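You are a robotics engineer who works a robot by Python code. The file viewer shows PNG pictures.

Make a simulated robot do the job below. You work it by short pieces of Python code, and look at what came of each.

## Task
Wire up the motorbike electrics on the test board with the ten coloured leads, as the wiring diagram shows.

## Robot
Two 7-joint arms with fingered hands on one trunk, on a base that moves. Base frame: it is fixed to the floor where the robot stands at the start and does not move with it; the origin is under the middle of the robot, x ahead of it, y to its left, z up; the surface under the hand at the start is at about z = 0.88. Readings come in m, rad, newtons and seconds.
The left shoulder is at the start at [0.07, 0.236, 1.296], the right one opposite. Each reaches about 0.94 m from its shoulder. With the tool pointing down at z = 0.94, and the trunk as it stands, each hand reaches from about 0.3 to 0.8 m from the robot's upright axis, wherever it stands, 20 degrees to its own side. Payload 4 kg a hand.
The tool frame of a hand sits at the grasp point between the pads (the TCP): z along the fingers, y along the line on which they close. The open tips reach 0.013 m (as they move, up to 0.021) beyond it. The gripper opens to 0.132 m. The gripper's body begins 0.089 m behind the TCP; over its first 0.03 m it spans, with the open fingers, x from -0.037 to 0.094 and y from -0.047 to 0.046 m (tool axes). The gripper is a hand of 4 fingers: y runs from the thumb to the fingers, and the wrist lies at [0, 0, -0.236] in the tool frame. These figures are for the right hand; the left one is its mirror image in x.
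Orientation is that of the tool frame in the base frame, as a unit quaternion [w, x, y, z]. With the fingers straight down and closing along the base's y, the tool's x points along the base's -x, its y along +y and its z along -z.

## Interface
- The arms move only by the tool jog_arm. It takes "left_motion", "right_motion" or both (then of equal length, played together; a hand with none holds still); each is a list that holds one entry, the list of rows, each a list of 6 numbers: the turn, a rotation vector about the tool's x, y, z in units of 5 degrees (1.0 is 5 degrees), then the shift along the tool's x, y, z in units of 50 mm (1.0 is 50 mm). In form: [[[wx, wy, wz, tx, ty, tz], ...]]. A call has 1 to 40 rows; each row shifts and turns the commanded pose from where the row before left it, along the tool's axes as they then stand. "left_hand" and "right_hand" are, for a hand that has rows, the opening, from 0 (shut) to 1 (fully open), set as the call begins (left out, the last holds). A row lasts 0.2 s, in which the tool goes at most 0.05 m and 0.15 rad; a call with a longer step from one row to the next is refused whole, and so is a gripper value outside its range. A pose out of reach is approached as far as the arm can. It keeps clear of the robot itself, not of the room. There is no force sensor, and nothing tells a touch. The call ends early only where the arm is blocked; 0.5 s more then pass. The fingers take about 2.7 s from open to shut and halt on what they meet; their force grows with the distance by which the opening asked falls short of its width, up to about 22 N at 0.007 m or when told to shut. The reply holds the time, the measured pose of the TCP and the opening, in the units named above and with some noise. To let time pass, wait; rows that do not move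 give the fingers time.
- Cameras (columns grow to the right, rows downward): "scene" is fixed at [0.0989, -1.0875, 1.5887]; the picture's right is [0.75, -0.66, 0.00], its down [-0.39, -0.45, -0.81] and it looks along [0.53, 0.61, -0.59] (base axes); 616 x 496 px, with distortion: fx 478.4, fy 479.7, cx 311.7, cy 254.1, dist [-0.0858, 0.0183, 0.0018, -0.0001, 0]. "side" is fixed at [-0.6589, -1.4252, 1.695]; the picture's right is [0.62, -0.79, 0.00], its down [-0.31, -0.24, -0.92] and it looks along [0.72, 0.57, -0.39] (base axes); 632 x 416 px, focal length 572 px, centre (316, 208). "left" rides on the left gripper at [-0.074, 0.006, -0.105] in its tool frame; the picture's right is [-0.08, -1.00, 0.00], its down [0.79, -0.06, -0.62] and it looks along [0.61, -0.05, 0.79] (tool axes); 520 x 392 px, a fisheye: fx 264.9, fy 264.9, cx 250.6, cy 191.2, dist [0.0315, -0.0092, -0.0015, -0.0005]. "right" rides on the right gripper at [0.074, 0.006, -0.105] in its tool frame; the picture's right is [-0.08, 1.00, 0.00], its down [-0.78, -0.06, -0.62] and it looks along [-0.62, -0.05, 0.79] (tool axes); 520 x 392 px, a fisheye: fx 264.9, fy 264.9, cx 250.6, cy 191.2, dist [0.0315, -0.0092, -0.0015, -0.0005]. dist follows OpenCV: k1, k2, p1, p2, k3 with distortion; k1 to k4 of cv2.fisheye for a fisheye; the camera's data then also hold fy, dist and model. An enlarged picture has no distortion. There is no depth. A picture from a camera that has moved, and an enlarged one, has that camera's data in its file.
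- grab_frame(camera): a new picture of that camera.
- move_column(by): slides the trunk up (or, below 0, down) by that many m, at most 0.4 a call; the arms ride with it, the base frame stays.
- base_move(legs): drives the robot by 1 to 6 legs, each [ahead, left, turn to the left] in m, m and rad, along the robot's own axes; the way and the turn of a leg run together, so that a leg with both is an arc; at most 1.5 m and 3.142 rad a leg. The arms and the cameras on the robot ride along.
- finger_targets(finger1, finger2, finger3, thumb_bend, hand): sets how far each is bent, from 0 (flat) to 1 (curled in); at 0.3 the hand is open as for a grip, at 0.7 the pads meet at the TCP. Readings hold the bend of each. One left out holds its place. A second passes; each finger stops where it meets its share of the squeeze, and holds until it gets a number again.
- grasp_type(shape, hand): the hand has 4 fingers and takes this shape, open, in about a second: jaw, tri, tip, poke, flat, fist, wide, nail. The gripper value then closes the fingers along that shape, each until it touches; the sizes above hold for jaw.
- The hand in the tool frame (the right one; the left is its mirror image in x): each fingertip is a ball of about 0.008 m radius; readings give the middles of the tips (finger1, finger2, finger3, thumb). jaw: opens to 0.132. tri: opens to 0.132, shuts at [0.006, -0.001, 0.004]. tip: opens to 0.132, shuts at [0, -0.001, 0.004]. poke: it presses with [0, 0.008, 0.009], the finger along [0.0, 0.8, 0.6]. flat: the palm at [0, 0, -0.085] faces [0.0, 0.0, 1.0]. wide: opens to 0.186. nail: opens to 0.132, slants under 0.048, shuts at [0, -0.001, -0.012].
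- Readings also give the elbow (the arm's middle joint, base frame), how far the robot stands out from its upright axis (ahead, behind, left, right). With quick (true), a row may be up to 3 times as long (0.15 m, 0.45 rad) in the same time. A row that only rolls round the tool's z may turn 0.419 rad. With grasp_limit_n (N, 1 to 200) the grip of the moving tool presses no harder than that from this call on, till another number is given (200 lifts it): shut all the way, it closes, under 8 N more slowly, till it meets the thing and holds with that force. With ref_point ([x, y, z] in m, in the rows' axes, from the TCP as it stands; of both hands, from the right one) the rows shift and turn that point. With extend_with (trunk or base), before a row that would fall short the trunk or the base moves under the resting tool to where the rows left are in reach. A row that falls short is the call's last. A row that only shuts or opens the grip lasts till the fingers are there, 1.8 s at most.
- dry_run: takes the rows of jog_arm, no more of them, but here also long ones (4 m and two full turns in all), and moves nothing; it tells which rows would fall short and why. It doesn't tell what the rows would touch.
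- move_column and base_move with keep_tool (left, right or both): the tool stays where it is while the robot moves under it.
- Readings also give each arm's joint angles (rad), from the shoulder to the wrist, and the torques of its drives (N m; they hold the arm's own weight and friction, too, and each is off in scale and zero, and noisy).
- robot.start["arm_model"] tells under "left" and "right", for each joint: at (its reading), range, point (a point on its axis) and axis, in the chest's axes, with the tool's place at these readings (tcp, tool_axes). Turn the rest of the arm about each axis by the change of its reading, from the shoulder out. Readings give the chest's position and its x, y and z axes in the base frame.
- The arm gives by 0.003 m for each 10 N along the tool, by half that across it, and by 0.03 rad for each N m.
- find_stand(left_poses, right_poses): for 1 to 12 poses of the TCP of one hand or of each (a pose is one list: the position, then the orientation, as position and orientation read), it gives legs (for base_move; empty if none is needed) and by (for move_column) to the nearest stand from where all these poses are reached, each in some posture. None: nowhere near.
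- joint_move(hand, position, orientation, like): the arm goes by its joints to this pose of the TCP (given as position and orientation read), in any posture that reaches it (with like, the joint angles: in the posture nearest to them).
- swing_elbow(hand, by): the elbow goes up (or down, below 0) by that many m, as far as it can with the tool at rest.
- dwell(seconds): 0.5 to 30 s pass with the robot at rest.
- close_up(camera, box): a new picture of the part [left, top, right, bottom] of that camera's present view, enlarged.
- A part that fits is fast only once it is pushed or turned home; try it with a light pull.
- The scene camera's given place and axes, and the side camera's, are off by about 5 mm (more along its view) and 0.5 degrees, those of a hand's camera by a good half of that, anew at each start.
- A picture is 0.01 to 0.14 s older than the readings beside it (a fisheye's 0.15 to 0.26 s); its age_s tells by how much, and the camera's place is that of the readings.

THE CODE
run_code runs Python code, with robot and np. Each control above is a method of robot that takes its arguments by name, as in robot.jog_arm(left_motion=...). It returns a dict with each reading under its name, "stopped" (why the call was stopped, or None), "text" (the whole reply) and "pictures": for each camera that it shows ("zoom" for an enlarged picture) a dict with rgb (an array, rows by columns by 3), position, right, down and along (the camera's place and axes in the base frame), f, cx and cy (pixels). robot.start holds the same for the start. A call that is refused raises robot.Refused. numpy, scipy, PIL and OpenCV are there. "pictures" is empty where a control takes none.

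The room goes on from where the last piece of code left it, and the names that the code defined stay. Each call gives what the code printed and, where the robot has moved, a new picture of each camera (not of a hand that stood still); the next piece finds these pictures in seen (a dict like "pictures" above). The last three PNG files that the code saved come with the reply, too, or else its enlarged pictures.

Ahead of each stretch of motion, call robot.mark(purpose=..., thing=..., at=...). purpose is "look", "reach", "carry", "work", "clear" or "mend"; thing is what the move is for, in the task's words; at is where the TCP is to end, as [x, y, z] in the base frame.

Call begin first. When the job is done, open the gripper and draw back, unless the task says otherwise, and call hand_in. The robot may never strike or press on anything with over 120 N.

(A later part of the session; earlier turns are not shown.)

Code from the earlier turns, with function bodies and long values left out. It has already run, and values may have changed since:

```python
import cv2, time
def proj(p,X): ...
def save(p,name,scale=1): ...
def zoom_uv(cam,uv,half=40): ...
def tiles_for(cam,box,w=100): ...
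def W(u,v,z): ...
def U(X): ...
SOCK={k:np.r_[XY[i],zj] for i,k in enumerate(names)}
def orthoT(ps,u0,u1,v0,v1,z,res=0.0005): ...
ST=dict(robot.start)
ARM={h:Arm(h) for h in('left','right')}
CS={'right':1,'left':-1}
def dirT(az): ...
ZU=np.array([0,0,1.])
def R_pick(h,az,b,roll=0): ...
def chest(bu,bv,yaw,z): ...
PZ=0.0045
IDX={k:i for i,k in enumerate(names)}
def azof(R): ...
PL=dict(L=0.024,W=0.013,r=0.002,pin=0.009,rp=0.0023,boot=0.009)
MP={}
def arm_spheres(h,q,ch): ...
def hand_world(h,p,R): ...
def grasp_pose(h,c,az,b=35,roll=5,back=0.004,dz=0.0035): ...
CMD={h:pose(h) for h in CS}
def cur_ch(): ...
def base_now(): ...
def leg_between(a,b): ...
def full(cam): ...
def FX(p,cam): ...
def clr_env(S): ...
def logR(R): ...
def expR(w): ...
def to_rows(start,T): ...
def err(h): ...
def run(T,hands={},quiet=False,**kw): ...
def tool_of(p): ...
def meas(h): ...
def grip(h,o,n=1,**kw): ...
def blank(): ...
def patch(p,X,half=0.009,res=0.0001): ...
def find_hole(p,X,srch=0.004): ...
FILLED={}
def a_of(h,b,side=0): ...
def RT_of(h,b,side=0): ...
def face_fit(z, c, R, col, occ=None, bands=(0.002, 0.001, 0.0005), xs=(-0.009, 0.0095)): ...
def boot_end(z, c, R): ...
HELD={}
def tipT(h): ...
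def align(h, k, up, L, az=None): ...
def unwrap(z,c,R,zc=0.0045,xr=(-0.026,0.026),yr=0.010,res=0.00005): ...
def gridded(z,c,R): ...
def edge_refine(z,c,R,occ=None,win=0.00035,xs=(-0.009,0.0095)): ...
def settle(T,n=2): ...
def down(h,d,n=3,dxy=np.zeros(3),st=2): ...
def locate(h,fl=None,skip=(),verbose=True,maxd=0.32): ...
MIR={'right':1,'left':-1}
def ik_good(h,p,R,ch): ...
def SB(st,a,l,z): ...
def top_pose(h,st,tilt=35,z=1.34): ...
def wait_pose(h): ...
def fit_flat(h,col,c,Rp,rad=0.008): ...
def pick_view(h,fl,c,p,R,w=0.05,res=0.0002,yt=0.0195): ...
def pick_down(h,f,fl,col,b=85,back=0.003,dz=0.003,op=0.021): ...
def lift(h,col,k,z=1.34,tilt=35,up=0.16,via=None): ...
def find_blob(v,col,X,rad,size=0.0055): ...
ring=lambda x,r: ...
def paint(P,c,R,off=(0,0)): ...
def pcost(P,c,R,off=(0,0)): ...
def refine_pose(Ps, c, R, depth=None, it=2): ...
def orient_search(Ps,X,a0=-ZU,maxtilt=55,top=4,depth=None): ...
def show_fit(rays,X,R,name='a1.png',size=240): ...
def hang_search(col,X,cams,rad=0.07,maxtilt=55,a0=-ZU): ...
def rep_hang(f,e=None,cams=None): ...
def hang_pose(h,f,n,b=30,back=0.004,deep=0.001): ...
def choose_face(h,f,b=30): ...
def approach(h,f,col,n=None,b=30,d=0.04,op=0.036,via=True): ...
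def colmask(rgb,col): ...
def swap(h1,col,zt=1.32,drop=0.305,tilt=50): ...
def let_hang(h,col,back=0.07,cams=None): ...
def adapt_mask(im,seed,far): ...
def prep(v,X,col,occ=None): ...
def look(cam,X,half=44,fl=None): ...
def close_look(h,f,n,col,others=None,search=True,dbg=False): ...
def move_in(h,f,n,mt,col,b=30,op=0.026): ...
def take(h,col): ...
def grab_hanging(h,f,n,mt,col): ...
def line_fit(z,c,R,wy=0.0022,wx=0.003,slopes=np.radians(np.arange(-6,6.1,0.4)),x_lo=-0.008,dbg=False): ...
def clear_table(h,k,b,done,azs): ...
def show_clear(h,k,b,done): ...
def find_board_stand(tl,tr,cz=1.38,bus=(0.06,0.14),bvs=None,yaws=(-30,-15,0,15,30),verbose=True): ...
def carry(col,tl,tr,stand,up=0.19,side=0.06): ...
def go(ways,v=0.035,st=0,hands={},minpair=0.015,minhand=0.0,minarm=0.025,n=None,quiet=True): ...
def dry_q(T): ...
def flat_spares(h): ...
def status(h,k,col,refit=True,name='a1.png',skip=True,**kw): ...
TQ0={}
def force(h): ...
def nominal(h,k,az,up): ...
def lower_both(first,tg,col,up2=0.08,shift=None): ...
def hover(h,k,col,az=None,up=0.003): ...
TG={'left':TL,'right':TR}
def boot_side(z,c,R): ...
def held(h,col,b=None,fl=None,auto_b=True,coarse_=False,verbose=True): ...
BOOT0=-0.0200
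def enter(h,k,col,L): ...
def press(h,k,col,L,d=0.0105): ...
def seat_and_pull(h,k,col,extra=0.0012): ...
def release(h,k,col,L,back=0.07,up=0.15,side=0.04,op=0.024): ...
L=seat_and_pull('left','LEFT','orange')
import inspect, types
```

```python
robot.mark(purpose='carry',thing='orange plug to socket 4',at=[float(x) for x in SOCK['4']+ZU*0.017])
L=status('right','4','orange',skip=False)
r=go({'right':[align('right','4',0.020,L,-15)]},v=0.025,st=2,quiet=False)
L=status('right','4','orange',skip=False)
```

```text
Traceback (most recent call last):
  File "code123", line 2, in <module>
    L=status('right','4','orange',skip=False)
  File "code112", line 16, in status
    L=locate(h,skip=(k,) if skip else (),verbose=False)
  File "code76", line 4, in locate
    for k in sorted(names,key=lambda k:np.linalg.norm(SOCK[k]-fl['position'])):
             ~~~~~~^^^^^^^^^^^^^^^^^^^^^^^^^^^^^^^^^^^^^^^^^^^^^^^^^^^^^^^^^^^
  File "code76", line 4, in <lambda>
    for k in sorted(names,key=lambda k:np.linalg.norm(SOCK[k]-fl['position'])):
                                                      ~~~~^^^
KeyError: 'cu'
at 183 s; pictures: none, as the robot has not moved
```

```python
names=sorted(IDX,key=IDX.get); print(names)
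robot.mark(purpose='carry',thing='orange plug to socket 4',at=[float(x) for x in SOCK['4']+ZU*0.017])
L=status('right','4','orange',skip=False)
r=go({'right':[align('right','4',0.020,L,-15)]},v=0.025,st=2,quiet=False)
L=status('right','4','orange',skip=False)
```

```text
['1', '2', '3', '4', '5', '6', '7', '8', '9', '10', 'LEFT', 'TAIL', 'HEAD', 'HORN', 'REG', 'RIGHT', 'IGN', 'KEY', 'EARTH', 'BATT']
 held right b 31.0 side -3.5 pinch [-4.3  0.9  0.2] tip [12.8 -1.7 26.3] dd 0.6 q [3.2, 2.5, 2.3] 0.7 1.7
  4: fwd 0.9 lat -1.7 up 79.9 tilt f0.0 l-3.7 holes 11 F 0.0
 sim right jm,arm,hand,err [0.632 0.202 0.034 0.   ] [ 1.28  0.48 -1.48  0.96 -0.83 -0.25  0.19]
 sim rows 6 pair 0.18
 ran right t 184.4 err [-1.5 -0.2  1.3] 0.32 open 0.1034 q [ 1.43  0.49 -1.79  1.03 -0.73 -0.12  0.4 ]
 held right b 31.1 side -3.5 pinch [-3.9  0.9 -0.4] tip [13.2 -1.6 25.6] dd -0.8 q [5.5, 3.5, 2.1] 0.7 1.5
  4: fwd -0.6 lat -1.9 up 20.1 tilt f-0.2 l0.2 holes 11 F 0.0
at 184 s; pictures: scene, right, side, a1.png
```

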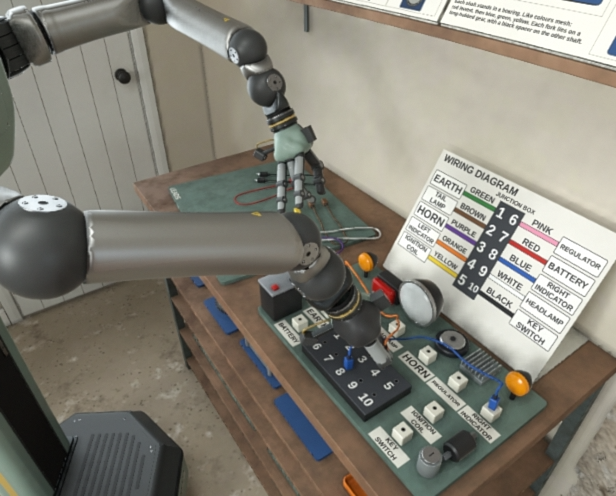

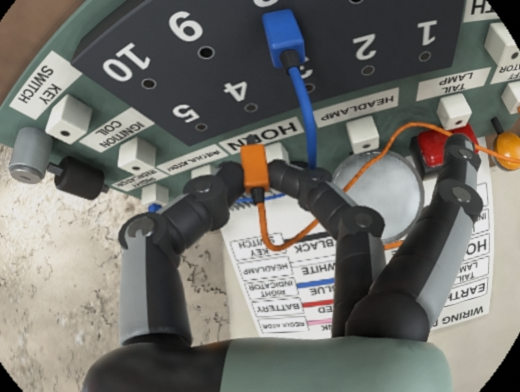

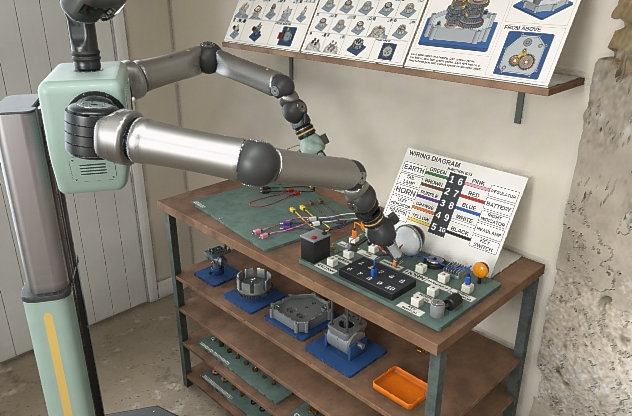

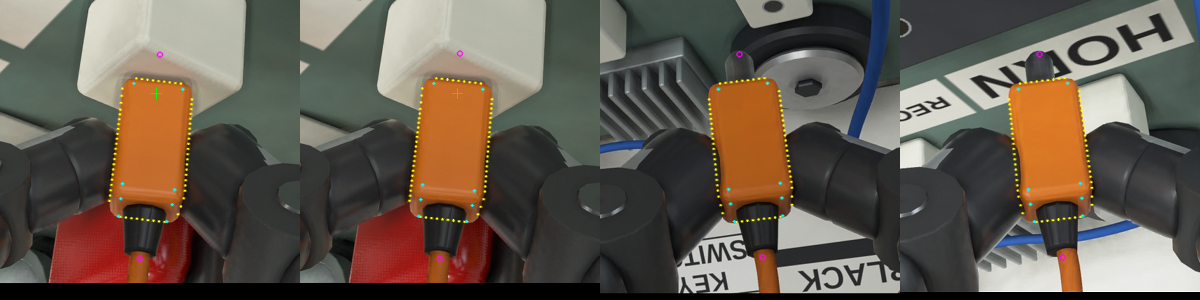

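```python
L=hover('right','4','orange'); L=status('right','4','orange',skip=False)
```

```text
held right b 31.1 side -3.4 pinch [-4.   0.9 -0.2] tip [13.1 -1.6 25.8] dd 0.3 q [5.3, 3.5, 2.1] 0.7 1.5
  4: fwd -0.3 lat -1.9 up 19.9 tilt f-0.2 l0.3 holes 11 F 0.0
 held right b 30.9 side -3.5 pinch [-3.8  0.9 -0.6] tip [13.2 -1.6 25.5] dd -0.4 q [3.0, 2.5, 2.4] 0.6 1.6
  4: fwd -1.0 lat 1.7 up 3.4 tilt f-0.0 l0.1 holes 10 F 0.0
 held right b 30.8 side -3.5 pinch [-3.8  0.9 -0.6] tip [13.2 -1.6 25.6] dd 0.0 q [2.9, 2.4, 2.3] 0.6 1.6
  4: fwd -0.9 lat 1.7 up 3.3 tilt f0.0 l0.1 holes 11 F 0.0
at 186 s; pictures: scene, right, side, a1.png
```

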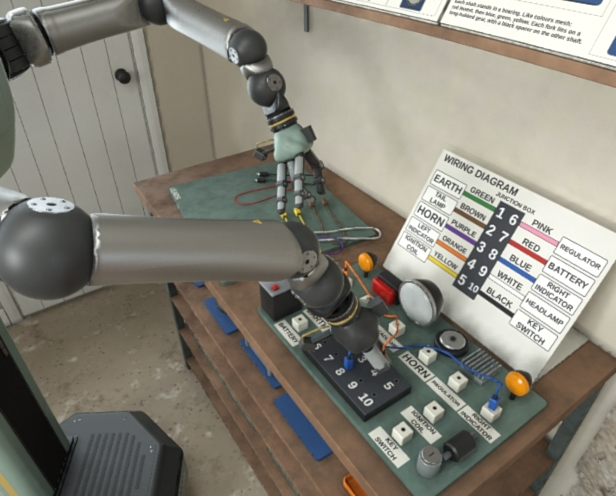

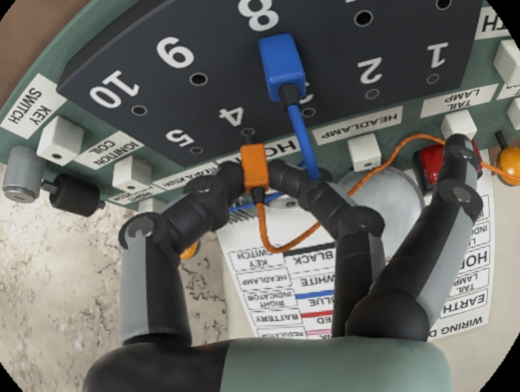

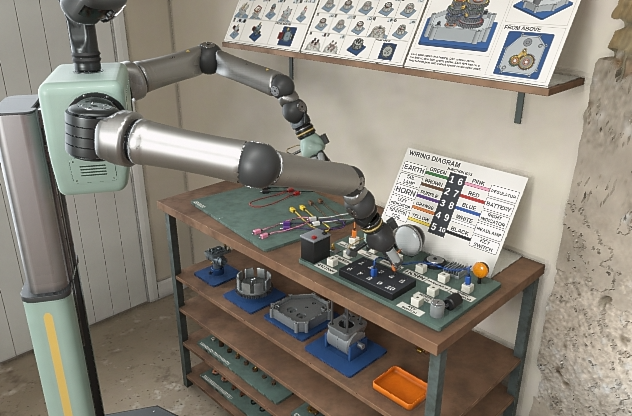

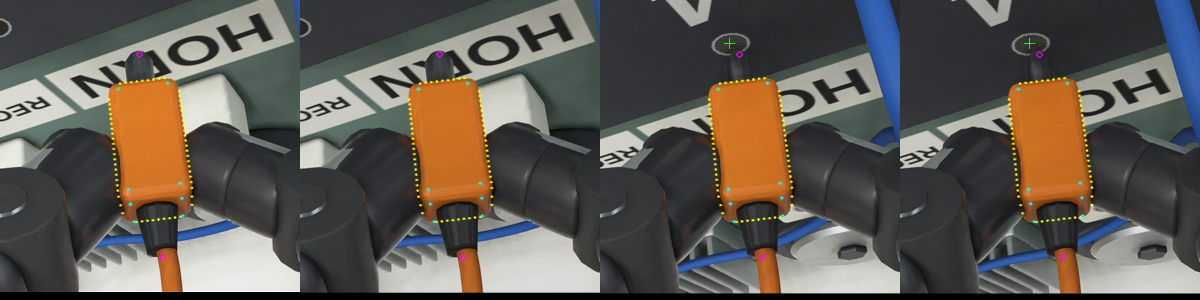

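```python
r=run(settle({'right':[align('right','4',0.0015,L)]},2),quiet=True); L=status('right','4','orange',skip=True)
```

```text
held right b 30.6 side -3.5 pinch [-3.9  0.9 -0.5] tip [13.1 -1.6 25.7] dd 0.1 q [2.3, 2.3, 2.5] 0.6 1.5
  4: fwd 1.6 lat -0.8 up 1.9 tilt f0.3 l0.1 holes 9 F 1.1
at 186 s; pictures: scene, side, a1.png
```

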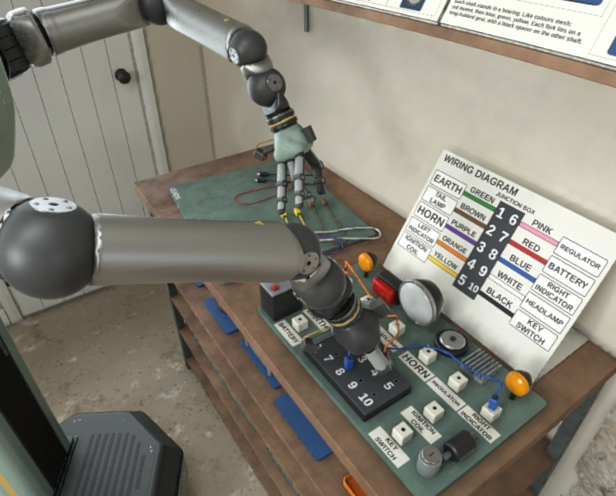

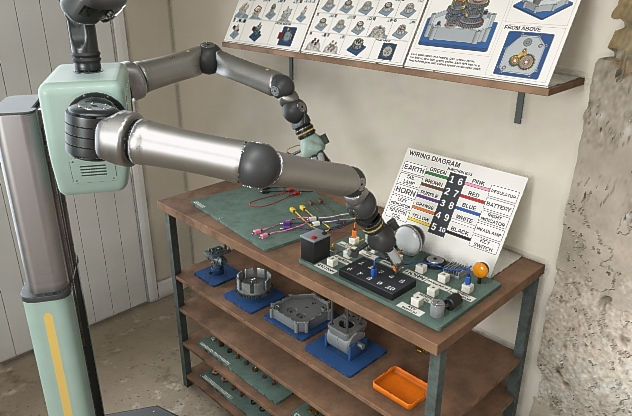

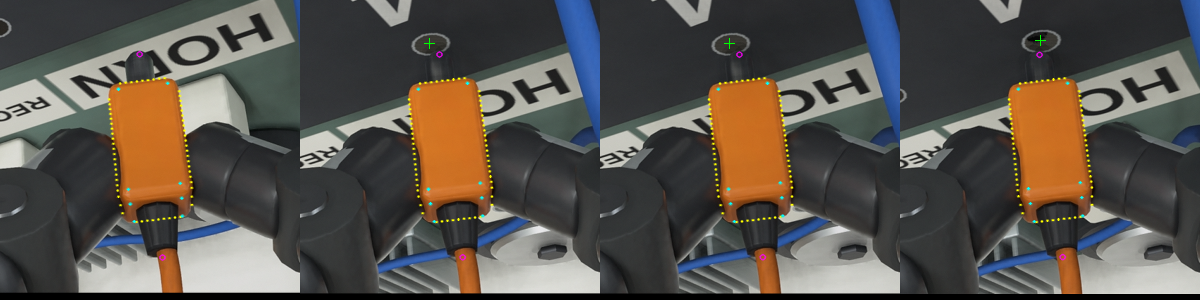

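```python
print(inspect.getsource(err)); print(err('right')); pm,Rm=meas('right'); e=pm-CMD['right'][0]; print('meas-cmd fwd,lat,up',np.round([e@L['hz']*1e3,e@np.cross(ZU,L['hz'])*1e3,e[2]*1e3],2), np.degrees(logR(Rm@CMD['right'][1].T)))
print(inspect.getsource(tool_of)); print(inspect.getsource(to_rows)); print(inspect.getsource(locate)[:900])
blank()
```

```text
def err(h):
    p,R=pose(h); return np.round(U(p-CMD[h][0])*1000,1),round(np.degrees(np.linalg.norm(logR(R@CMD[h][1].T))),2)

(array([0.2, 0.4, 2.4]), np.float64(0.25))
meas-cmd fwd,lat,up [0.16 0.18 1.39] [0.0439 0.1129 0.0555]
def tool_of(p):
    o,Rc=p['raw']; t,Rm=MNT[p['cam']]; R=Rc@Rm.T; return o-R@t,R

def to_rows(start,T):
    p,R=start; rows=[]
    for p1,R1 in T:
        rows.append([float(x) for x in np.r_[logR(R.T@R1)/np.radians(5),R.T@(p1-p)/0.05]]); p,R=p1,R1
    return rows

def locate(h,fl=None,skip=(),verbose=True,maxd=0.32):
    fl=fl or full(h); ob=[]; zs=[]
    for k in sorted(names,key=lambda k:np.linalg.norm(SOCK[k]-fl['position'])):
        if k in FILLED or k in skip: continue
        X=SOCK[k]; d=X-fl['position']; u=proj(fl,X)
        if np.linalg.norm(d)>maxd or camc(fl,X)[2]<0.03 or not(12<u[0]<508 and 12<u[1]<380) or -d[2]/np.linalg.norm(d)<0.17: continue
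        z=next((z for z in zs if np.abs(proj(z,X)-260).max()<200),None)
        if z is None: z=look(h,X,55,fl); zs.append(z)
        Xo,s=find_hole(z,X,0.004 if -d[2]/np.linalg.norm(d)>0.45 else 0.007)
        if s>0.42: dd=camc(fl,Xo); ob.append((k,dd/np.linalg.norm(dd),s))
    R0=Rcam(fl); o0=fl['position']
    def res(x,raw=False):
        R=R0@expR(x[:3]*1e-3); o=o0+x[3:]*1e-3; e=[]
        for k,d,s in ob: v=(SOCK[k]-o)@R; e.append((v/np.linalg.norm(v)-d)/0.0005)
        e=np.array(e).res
at 186 s; pictures: none, as the robot has not moved
```

```python
for i in range(2):
    for sk in (False,True):
        L=status('right','4','orange',skip=sk,refit=(i==0)); pm,Rm=tool_of(L['fl']); print('    ',[o[0] for o in L['ob']],np.round(U(L['p']-pm)*1000,1),np.round(U(L['p']-CMD['right'][0])*1000,1))
```

```text
held right b 30.6 side -3.5 pinch [-4.   0.9 -0.5] tip [13.1 -1.6 25.7] dd 0.0 q [2.2, 2.3, 2.4] 0.6 1.5
  4: fwd 1.7 lat -0.8 up 1.9 tilt f0.3 l0.1 holes 10 F 1.1
     ['7', '9', '10', '2', '4', '1', '5', 'KEY', 'IGN', 'HEAD'] [-0.1 -0.4  0.4] [ 0.1 -0.3  1.7]
 held right b 30.9 side -3.4 pinch [-3.9  0.8 -0.5] tip [13.2 -1.6 25.6] dd -0.1 q [2.2, 2.3, 2.4] 0.6 1.5
  4: fwd 1.5 lat -0.8 up 1.9 tilt f0.0 l0.2 holes 9 F 1.1
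     ['7', '9', '10', '2', '1', '5', 'KEY', 'IGN', 'HEAD'] [-0.1 -0.4  0.4] [ 0.1 -0.3  1.7]
  4: fwd 1.5 lat -0.8 up 1.9 tilt f-0.0 l0.2 holes 10 F 1.1
     ['7', '9', '10', '2', '4', '1', '5', 'KEY', 'IGN', 'HEAD'] [-0.1 -0.4  0.4] [ 0.1 -0.3  1.7]
  4: fwd 1.5 lat -0.8 up 1.9 tilt f0.0 l0.2 holes 9 F 1.1
     ['7', '9', '10', '2', '1', '5', 'KEY', 'IGN', 'HEAD'] [-0.1 -0.4  0.4] [ 0.1 -0.3  1.7]
at 186 s; pictures: a1.png
```

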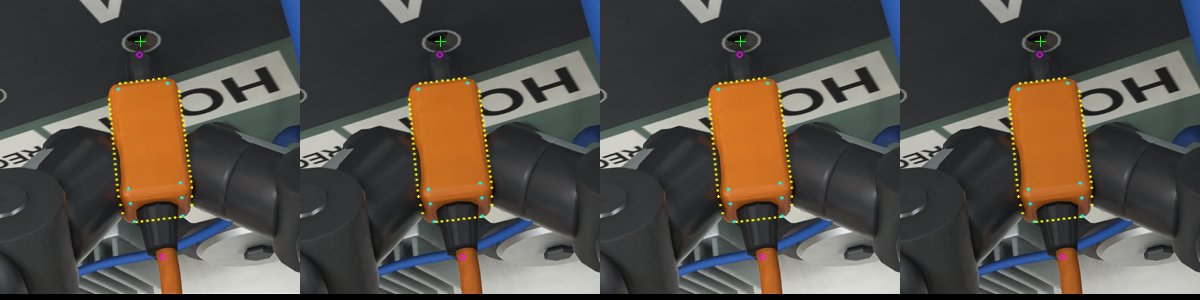

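```python
robot.mark(purpose='work',thing='orange plug into socket 4',at=[float(x) for x in L['p']-ZU*0.011])
r=run(settle({'right':[align('right','4',u,L) for u in (0.0012,-0.0003,-0.003,-0.0055)]}),quiet=True); L=status('right','4','orange')
```

```text
held right b 30.6 side -3.5 pinch [-3.8  0.9 -0.1] tip [12.7 -1.6 25.8] dd 0.4 q [2.8, 3.2, 2.3] 0.5 1.6
  4: fwd 0.4 lat 0.4 up -3.3 tilt f0.7 l-0.6 holes 11 F 4.6
at 188 s; pictures: scene, right, side, a1.png
```

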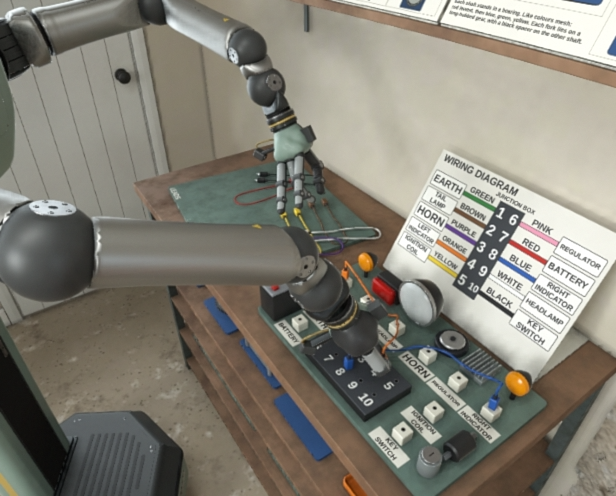

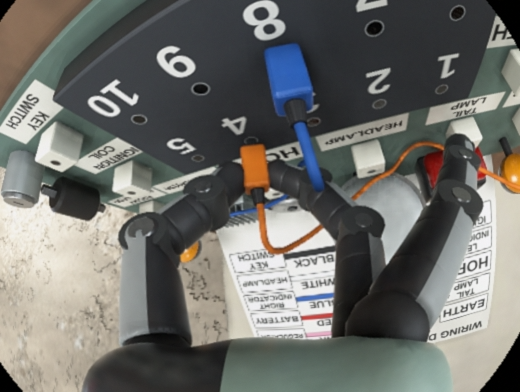

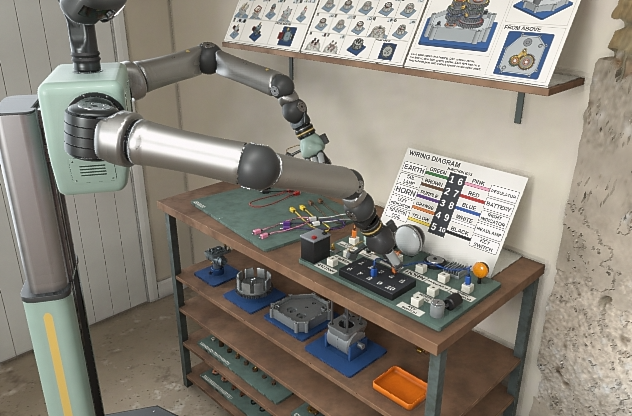

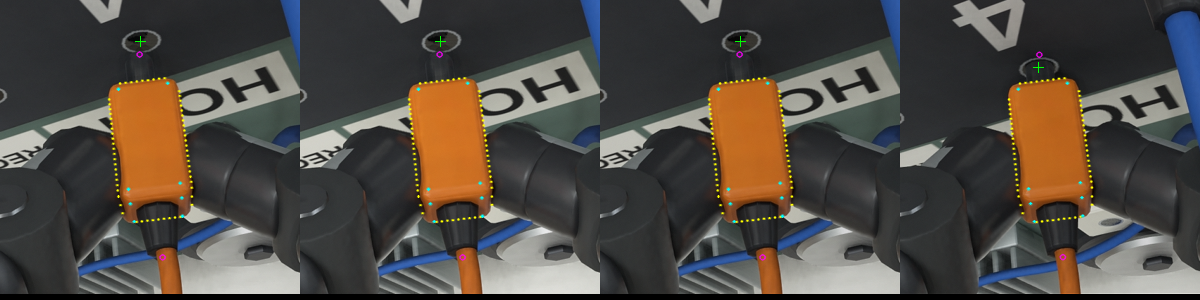

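```python
L=press('right','4','orange',L,d=0.010)
```

```text
held right b 31.3 side -3.5 pinch [-2.9  1.  -1. ] tip [13.2 -1.5 24.5] dd -1.2 q [3.5, 3.2, 1.8] 0.6 1.7
  4: fwd 0.7 lat 0.3 up -9.6 tilt f0.2 l-0.6 holes 12 F 7.5
at 189 s; pictures: scene, right, side, a1.png
```

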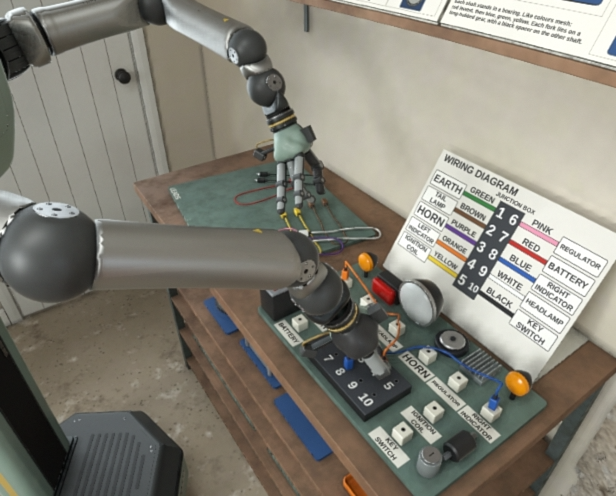

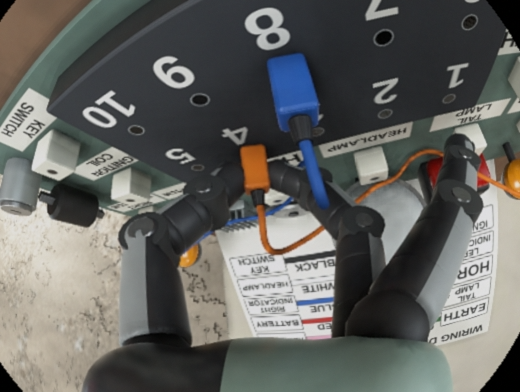

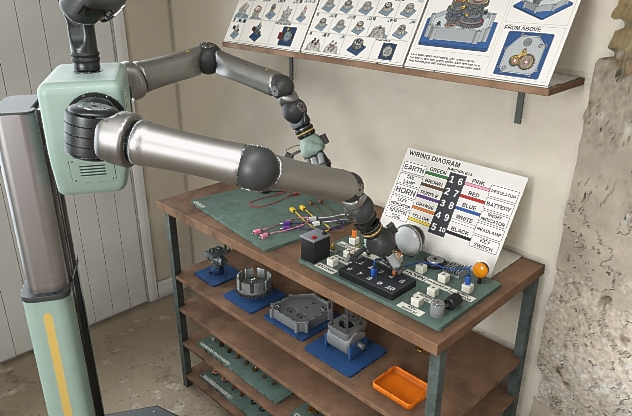

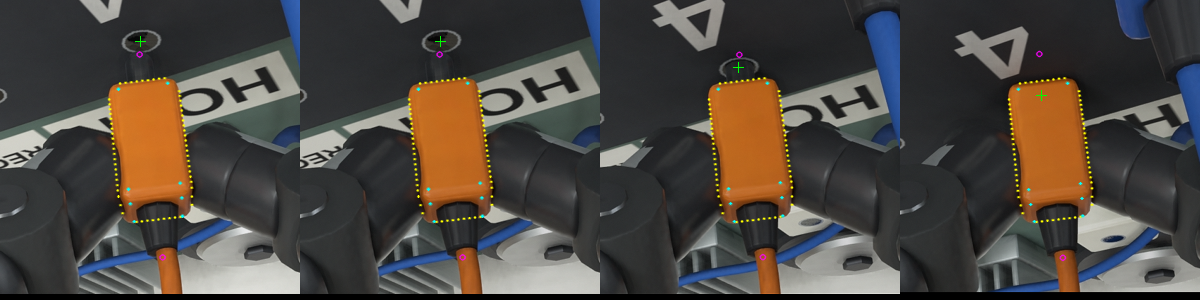

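```python
def seat_and_pull(h,k,col,extra=0.0015,pull=0.0075):
    if extra>0: down(h,extra,n=1,st=0)
    F=force(h); print('  pressed',round(F,1))
    down(h,-pull,n=2); return status(h,k,col)
L=seat_and_pull('right','4','orange',extra=0.002,pull=0.0075)
```

```text
pressed 11.9
 held right b 31.4 side -3.2 pinch [-3.2  0.9 -1.2] tip [13.7 -1.5 24.6] dd -0.1 q [3.9, 3.7, 1.7] 0.7 1.7
  4: fwd 0.1 lat 0.4 up -9.4 tilt f-0.2 l-0.2 holes 12 F 2.1
at 190 s; pictures: scene, side, a1.png
```

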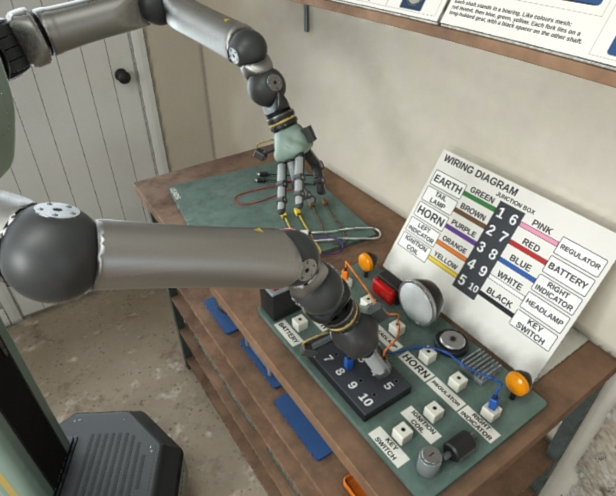

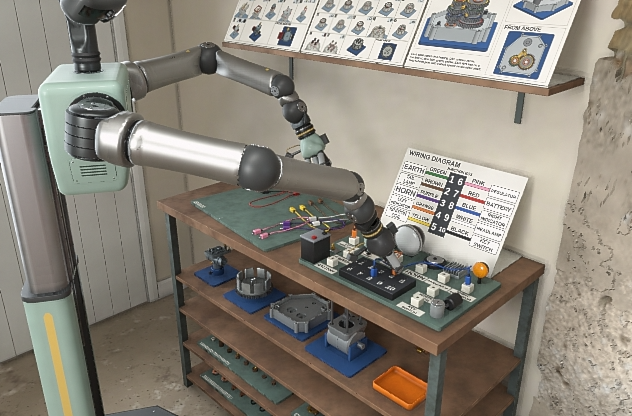

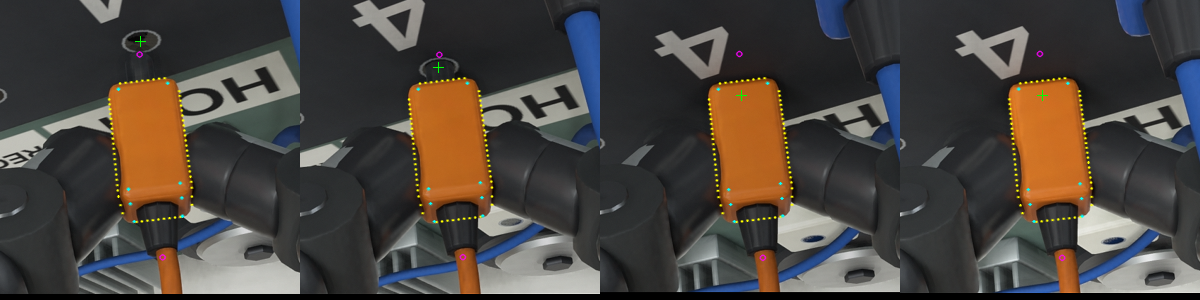

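```python
down('right',-0.0035,n=1); L=status('right','4','orange'); print(np.round(U(L['p']-CMD['right'][0])*1000,1))
```

```text
held right b 31.0 side -3.0 pinch [-3.5  0.7 -1.3] tip [13.7 -1.6 24.9] dd 0.1 q [4.2, 3.9, 1.8] 0.6 1.6
  4: fwd -0.2 lat 0.4 up -9.2 tilt f0.1 l-0.1 holes 12 F -2.7
[ 0.7  0.1 -1.3]
at 191 s; pictures: scene, side, a1.png
```

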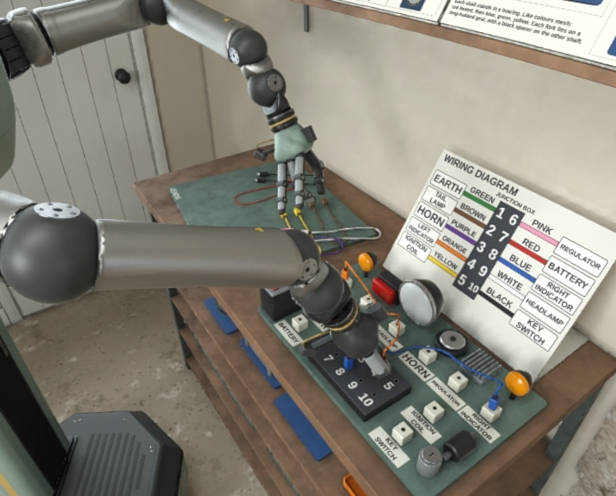

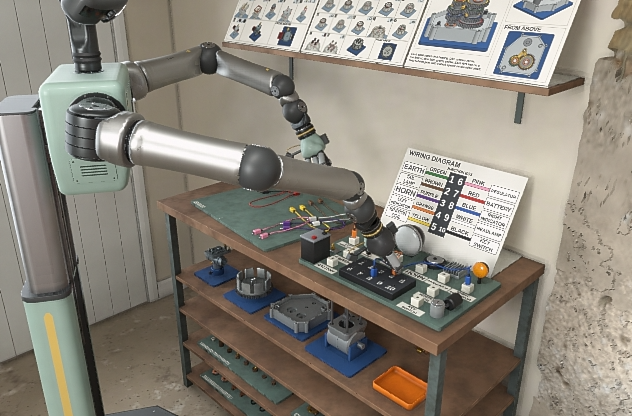

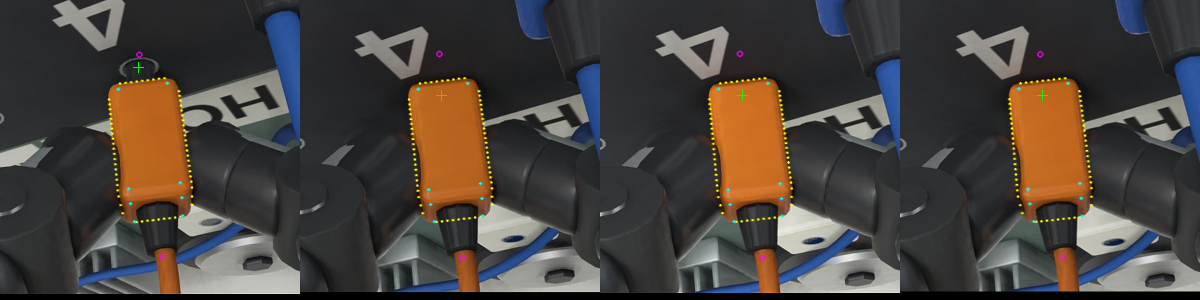

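```python
def seat_and_pull(h,k,col,extra=0.002,pull=0.0105):
    if extra>0: down(h,extra,n=1,st=0)
    F=force(h); print('  pressed',round(F,1))
    down(h,-pull,n=3); return status(h,k,col)
a=zoom_uv('right',(300,190),130)['rgb']; b=look('scene',SOCK['4']+ZU*0.03,60)['rgb']; c=look('side',SOCK['4']+ZU*0.03,50)['rgb']
save(np.hstack([cv2.resize(x,(int(x.shape[1]*480/x.shape[0]),480)) for x in (a,b,c)]),'a1.png')
```

```text
at 191 s; pictures: a1.png
```

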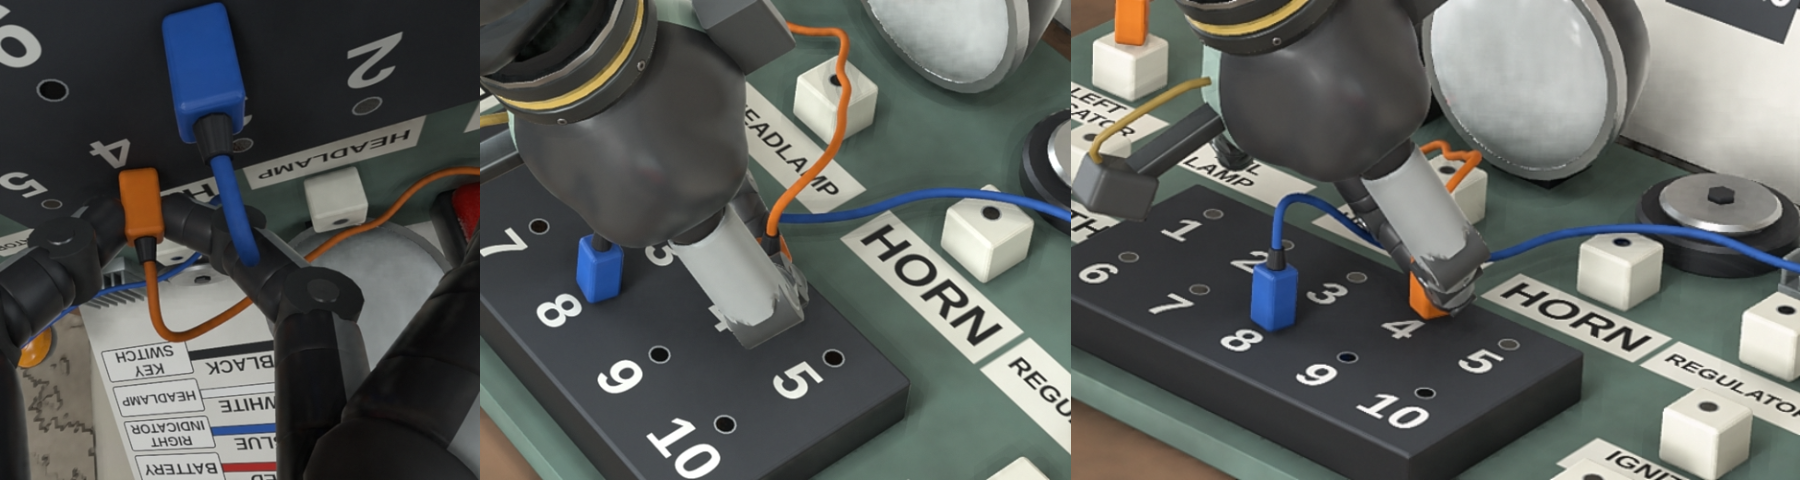

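```python
r=release('right','4','orange',L,back=0.08,up=0.16,side=0.02)
print(r is not None, FILLED)
b=look('scene',SOCK['4']+ZU*0.03,110)['rgb']; c=look('side',SOCK['3']+ZU*0.03,90)['rgb']
save(np.hstack([cv2.resize(x,(int(x.shape[1]*480/x.shape[0]),480)) for x in (b,c)]),'a1.png')
```

```text
grip right t 192.0 open 0.0237 [0.01, 0.63, 0.03, 0.63] [-0.0006, 0.0199, 0.0064] [0.0, -0.0216, 0.0042]
True {'8': 'blue', 'RIGHT': 'blue', 'LEFT': 'orange', '4': 'orange'}
at 194 s; pictures: scene, right, side, a1.png
```

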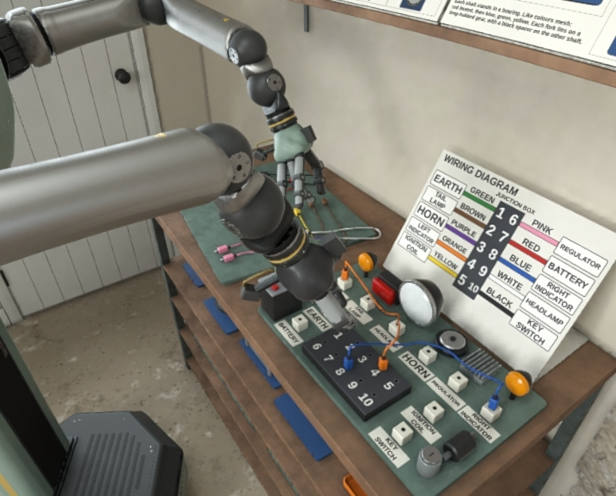

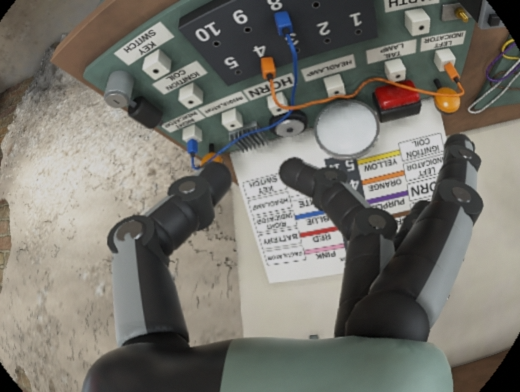

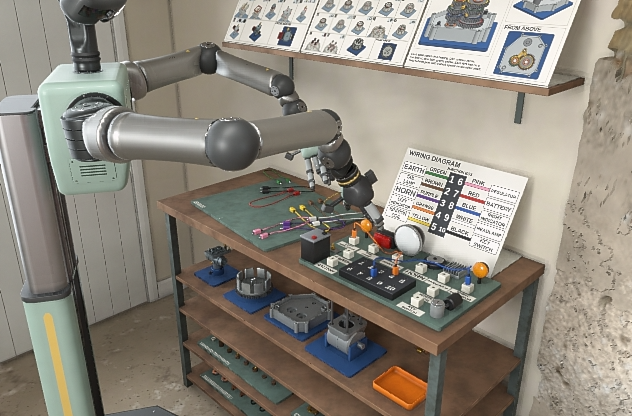

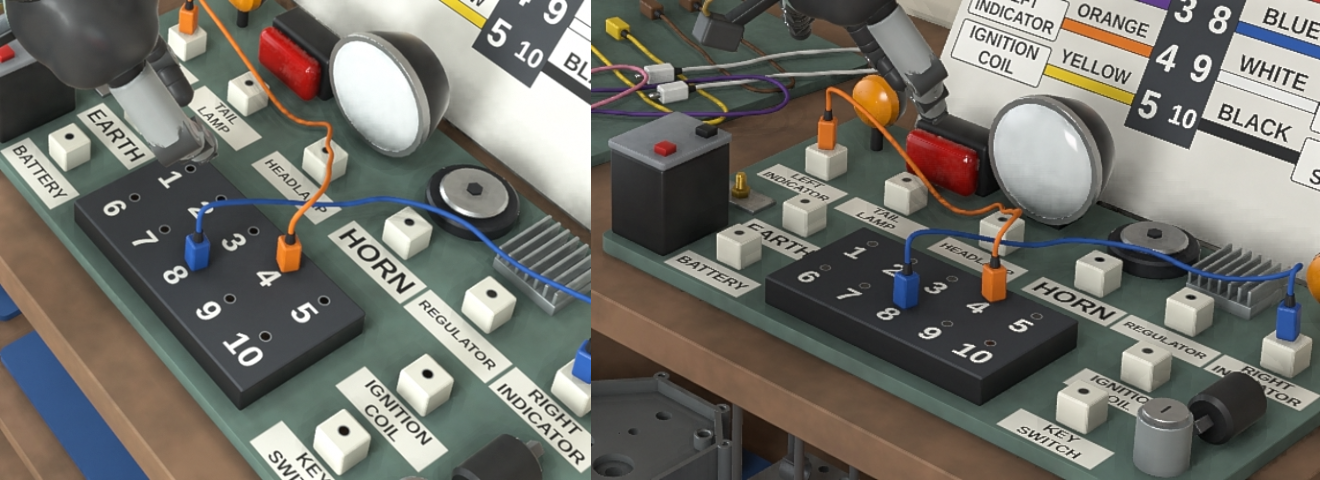

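```python
def mat_view(cam='scene',name='a1.png',res=0.0006):
    P=np.array([W(u,v,0.89) for u in (0.52,1.07) for v in (-0.36,0.3)]); fl=full(cam); uv=proj(fl,P); box=[uv[:,0].min(),uv[:,1].min(),uv[:,0].max(),uv[:,1].max()]
    im=orthoT([FX(t,cam) for t in tiles_for(cam,box,100)],0.52,1.07,-0.36,0.3,0.895,res); save(im,name); return im
mat_view('scene','a1.png',0.0007); mat_view('side','a2.png',0.0007)
for c in MP: print(c,[(np.round(U(m[0]),3).tolist(),round(azof(m[1]))) for m in MP[c]])
print(U(CMD['left'][0]),U(CMD['right'][0]),base_now(),ST['chest position'])
```

```text
blue [([0.704, 0.116, 0.897], 143), ([0.68, 0.083, 0.897], 143)]
orange [([0.757, 0.023, 0.897], 142), ([0.734, -0.009, 0.897], 145)]
black [([0.855, 0.136, 0.897], 141), ([0.825, 0.099, 0.897], 148)]
red [([0.907, 0.046, 0.897], -3), ([0.903, 0.006, 0.897], -3)]
green [([0.936, 0.146, 0.897], -111), ([0.974, 0.133, 0.897], -111)]
pink [([0.576, -0.156, 0.897], 177), ([0.573, -0.195, 0.897], 175)]
purple [([0.687, -0.175, 0.897], 139), ([0.66, -0.206, 0.897], 138)]
white [([0.777, -0.21, 0.897], 152), ([0.759, -0.244, 0.897], 158)]
yellow [([0.781, -0.103, 0.897], 74), ([0.82, -0.113, 0.897], 73)]
brown [([0.874, -0.101, 0.897], 72), ([0.912, -0.113, 0.897], 71)]
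[ 0.7321 -0.334   1.0843] [ 0.5578 -0.6629  1.0972] (np.float64(0.05938525911633214), np.float64(-0.09584879237468823), np.float64(-29.692133523507046)) [0.0537, -0.1076, 1.3744]
at 194 s; pictures: a1.png, a2.png
```

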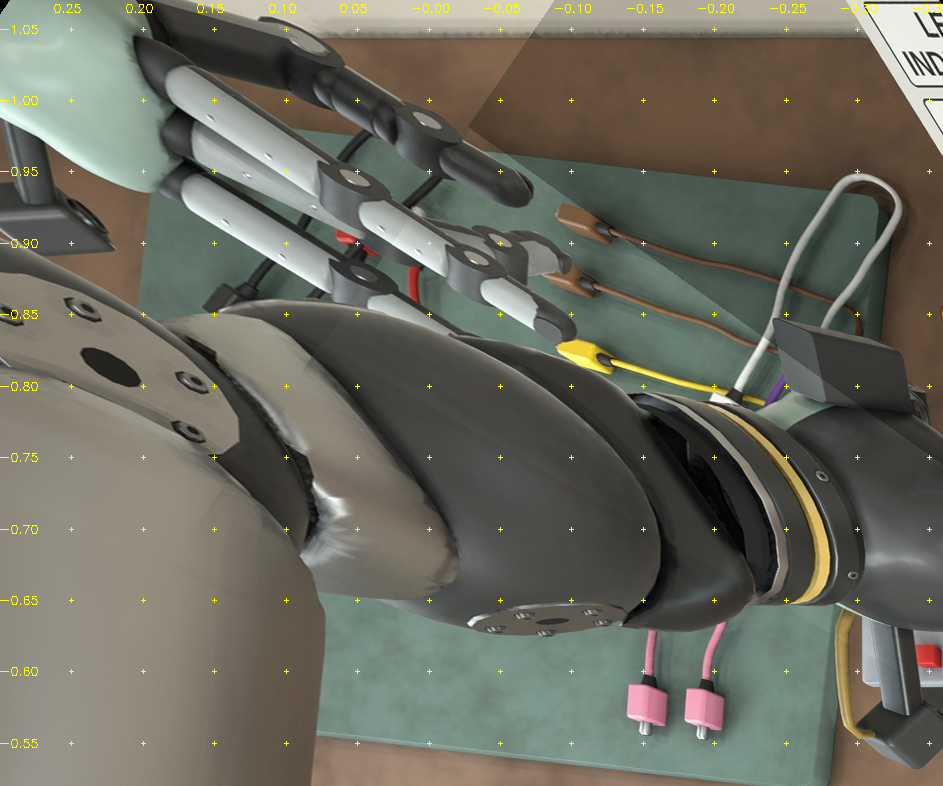

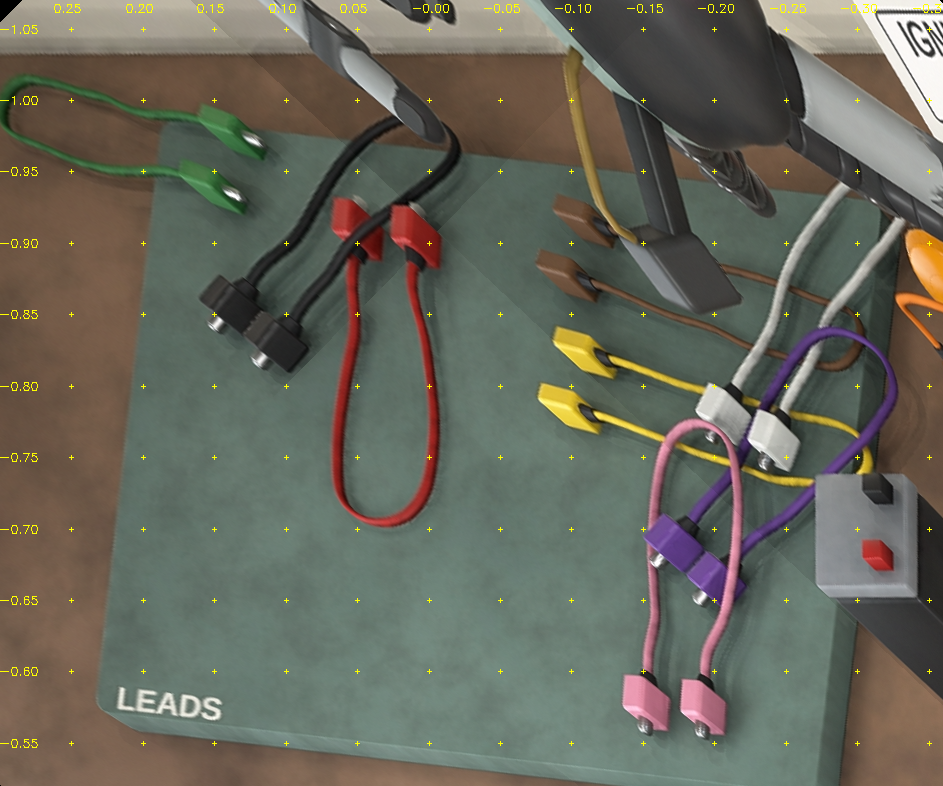

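```python
def drive_clear(*tg,poses=None,qs=None):
    ch=cur_ch(); S=np.vstack([np.vstack([arm_spheres(h,np.array(ST[h+'_joint angles']) if qs is None else qs[h],ch),hand_world(h,*(CMD[h] if poses is None else poses[h]))]) for h in CS]); b0=base_now(); a=b0; mn=9; bu=0
    for b in tg:
        lg=leg_between(a,b)
        for s in np.linspace(0,1,12):
            t=lg[2]*s; V=np.eye(2)*s if abs(lg[2])<1e-3 else np.array([[np.sin(t),-(1-np.cos(t))],[1-np.cos(t),np.sin(t)]])/lg[2]
            d=V@lg[:2]; th=np.radians(a[2]); pos=np.array(a[:2])+np.array([[np.cos(th),-np.sin(th)],[np.sin(th),np.cos(th)]])@d; yaw=a[2]+np.degrees(t)
            P=(S[:,:3]-W(b0[0],b0[1],0))@expR(ZU*np.radians(yaw-b0[2])).T+W(pos[0],pos[1],0); mn=min(mn,clr_env(np.c_[P,S[:,3]])); bu=max(bu,pos[0])
        a=b
    print(' drive clearance',round(mn,3),'max base u',round(bu,3)); return mn>0.03 and bu<0.195
def find_pick_stand(h,c,az,bus=(0.10,0.165),yaws=(-30,-15,0,15),dvs=(-0.1,0.05,0.2,0.35),b=85,n=6):
    p,R=grasp_pose(h,c,az,b=b,roll=0); res=[]; u=U(c)
    for bu in bus:
        for yaw in yaws:
            for dv in dvs:
                bv=u[1]-np.tan(np.radians(yaw))*(u[0]-bu)+dv*MIR[h]; ch=chest(bu,bv,yaw,1.38); m,q=ik_good(h,p,R,ch)
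                if m>0: m=min(m,ik_good(h,p+ZU*0.15,R,ch)[0])
                res.append((round(min(m,0.35)-0.25*abs(bv+0.1)-0.001*abs(yaw+20),3),round(m,2),bu,round(bv,3),yaw,None if q is None else np.round(q,1)))
    res.sort(key=lambda t:-t[0])
    for r in res[:n]: print(r)
    return res[0][2:5]
import time; t0=time.time()
st=find_pick_stand('right',MP['black'][0][0],141); print(time.time()-t0)
blank()
```

```text
(np.float64(-0.112), np.float64(-0.02), 0.165, np.float64(0.186), 0, array([ 1.1, -0.2, -0.1,  0.3, -0.1, -1.4, -0.6]))
(np.float64(-0.251), np.float64(-0.15), 0.165, np.float64(0.152), 15, array([ 1.4,  0.1, -2.1,  0.5, -1.2,  0.5,  1.4]))
(np.float64(-0.319), np.float64(-0.18), 0.165, np.float64(0.302), 15, array([ 1.4,  0.5, -1.9,  0.8, -1.2,  0.3,  1.3]))
(np.float64(-1.047), -1, 0.165, np.float64(-0.148), 15, None)
(np.float64(-1.051), -1, 0.1, np.float64(-0.166), 15, None)
(np.float64(-1.054), -1, 0.1, np.float64(0.036), 0, None)
1.3237779140472412
at 194 s; pictures: none, as the robot has not moved
```

```python
def grasp_pose(h,c,az,b=85,roll=0,back=0.004,dz=0.0035,flip=0):
    R=R_pick(h,az+180*flip,b,roll); pin=c-dirT(az)*back+ZU*dz
    return pin-R@np.array([0,-0.001,PZ]),R
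def find_pick_stand(c,az,hs=('right','left'),bus=(0.175,),yaws=(-30,-15,0,15),dvs=(0.05,0.2,0.35),bs=(70,85,100,110),flips=(0,1),n=8,cz=1.38,cap=0.3):
    res=[]; u=U(c)
    for h in hs:
      for flip in flips:
        for b in bs:
          p,R=grasp_pose(h,c,az,b=b,flip=flip)
          if U(R[:,2])[0]<-0.12: continue
          for bu in bus:
            for yaw in yaws:
              for dv in dvs:
                bv=u[1]-np.tan(np.radians(yaw))*(u[0]-bu)+dv*MIR[h]; ch=chest(bu,bv,yaw,cz)
                if np.linalg.norm(p-R[:,2]*0.236-(ch[0]+ch[1]@[0.07,-0.236*MIR[h],0]))>0.70: continue
                m,q=ik_good(h,p,R,ch)
                if m>0: m=min(m,ik_good(h,p+ZU*0.12,R,ch)[0])
                if m>0: res.append((round(float(min(m,cap)-0.2*abs(bv+0.1)-0.001*abs(yaw+20)-0.003*abs(b-90)),3),round(float(m),2),h,flip,b,(bu,round(float(bv),3),yaw),np.round(q,1)))
    res.sort(key=lambda t:-t[0])
    for r in res[:n]: print(r)
    return res
t0=time.time(); res=find_pick_stand(MP['black'][0][0],141); print(time.time()-t0); res=find_pick_stand(MP['black'][1][0],145); print(ARM['right'].rng.T); blank()
```

```text
(0.221, 0.4, 'left', 0, 110, (0.175, -0.032, -15), array([ 1.2,  0.9, -1.6,  1.4, -0.9, -0.2,  0. ]))
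(0.213, 0.42, 'left', 0, 110, (0.175, -0.064, 0), array([ 1.3,  0.6, -1.7,  1.1, -0.9, -0.1, -0.1]))
(0.197, 0.41, 'left', 0, 110, (0.175, -0.214, 0), array([ 1.3,  0.7, -1.7,  1. , -0.9,  0.1, -0.4]))
(0.191, 0.39, 'left', 0, 110, (0.175, 0.118, -15), array([ 1.3,  0.6, -1.7,  1.3, -0.9, -0.3,  0.2]))
(0.191, 0.32, 'left', 1, 70, (0.175, 0.118, -15), array([ 1.5,  0.5, -2.2,  1.4, -0.7, -0.1, -2.7]))
(0.183, 0.41, 'left', 0, 110, (0.175, 0.086, 0), array([ 1.3,  0.3, -1.7,  1. , -0.9, -0.1,  0. ]))
(0.174, 0.36, 'left', 0, 110, (0.175, 0.179, -30), array([ 1.2,  0.9, -1.6,  1.5, -0.9, -0.3,  0.4]))
(0.174, 0.38, 'left', 1, 70, (0.175, 0.179, -30), array([ 1.5,  0.8, -2.1,  1.5, -0.7, -0.2, -2.6]))
2.263570547103882
(0.25, 0.3, 'left', 0, 100, (0.175, -0.101, 0), array([ 1.4,  0.5, -1.8,  1.1, -1.1, -0. ,  0. ]))
(0.23, 0.39, 'left', 0, 110, (0.175, -0.077, -15), array([ 1.2,  1. , -1.6,  1.6, -0.8, -0.2,  0.1]))
(0.225, 0.26, 'left', 0, 100, (0.175, -0.077, -15), array([ 1.3,  0.9, -1.7,  1.4, -1. , -0.1,  0.2]))
(0.222, 0.28, 'left', 1, 85, (0.175, 0.073, -15), array([ 1.6,  0.4, -2.2,  1.2, -0.9,  0.1, -2.6]))
(0.22, 0.3, 'left', 0, 100, (0.175, 0.049, 0), array([ 1.4,  0.1, -1.8,  0.9, -1.1, -0.1,  0.2]))
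(0.22, 0.41, 'left', 0, 110, (0.175, -0.101, 0), array([ 1.3,  0.6, -1.7,  1.3, -0.9, -0.2, -0. ]))
(0.218, 0.29, 'left', 0, 100, (0.175, 0.073, -15), array([ 1.4,  0.5, -1.8,  1.3, -1.1, -0.2,  0.4]))
(0.202, 0.28, 'left', 0, 100, (0.175, -0.251, 0), array([ 1.4,  0.7, -1.8,  1. , -1. ,  0.1, -0.3]))
[[-1.1519 -0.4014 -2.5656  0.0349 -1.4661 -2.0071 -3.002 ]
 [ 2.9671  2.5656  2.5656  2.5133  1.4661  2.0071  3.002 ]]
at 194 s; pictures: none, as the robot has not moved
```

```python
print(PL,PZ,BOOT0); blank()
```

```text
{'L': 0.024, 'W': 0.01306, 'r': 0.002, 'pin': 0.009, 'rp': 0.0023, 'boot': 0.009} 0.0045 -0.02
at 194 s; pictures: none, as the robot has not moved
```

```python
blank()
```

```text
at 194 s; pictures: none, as the robot has not moved
```

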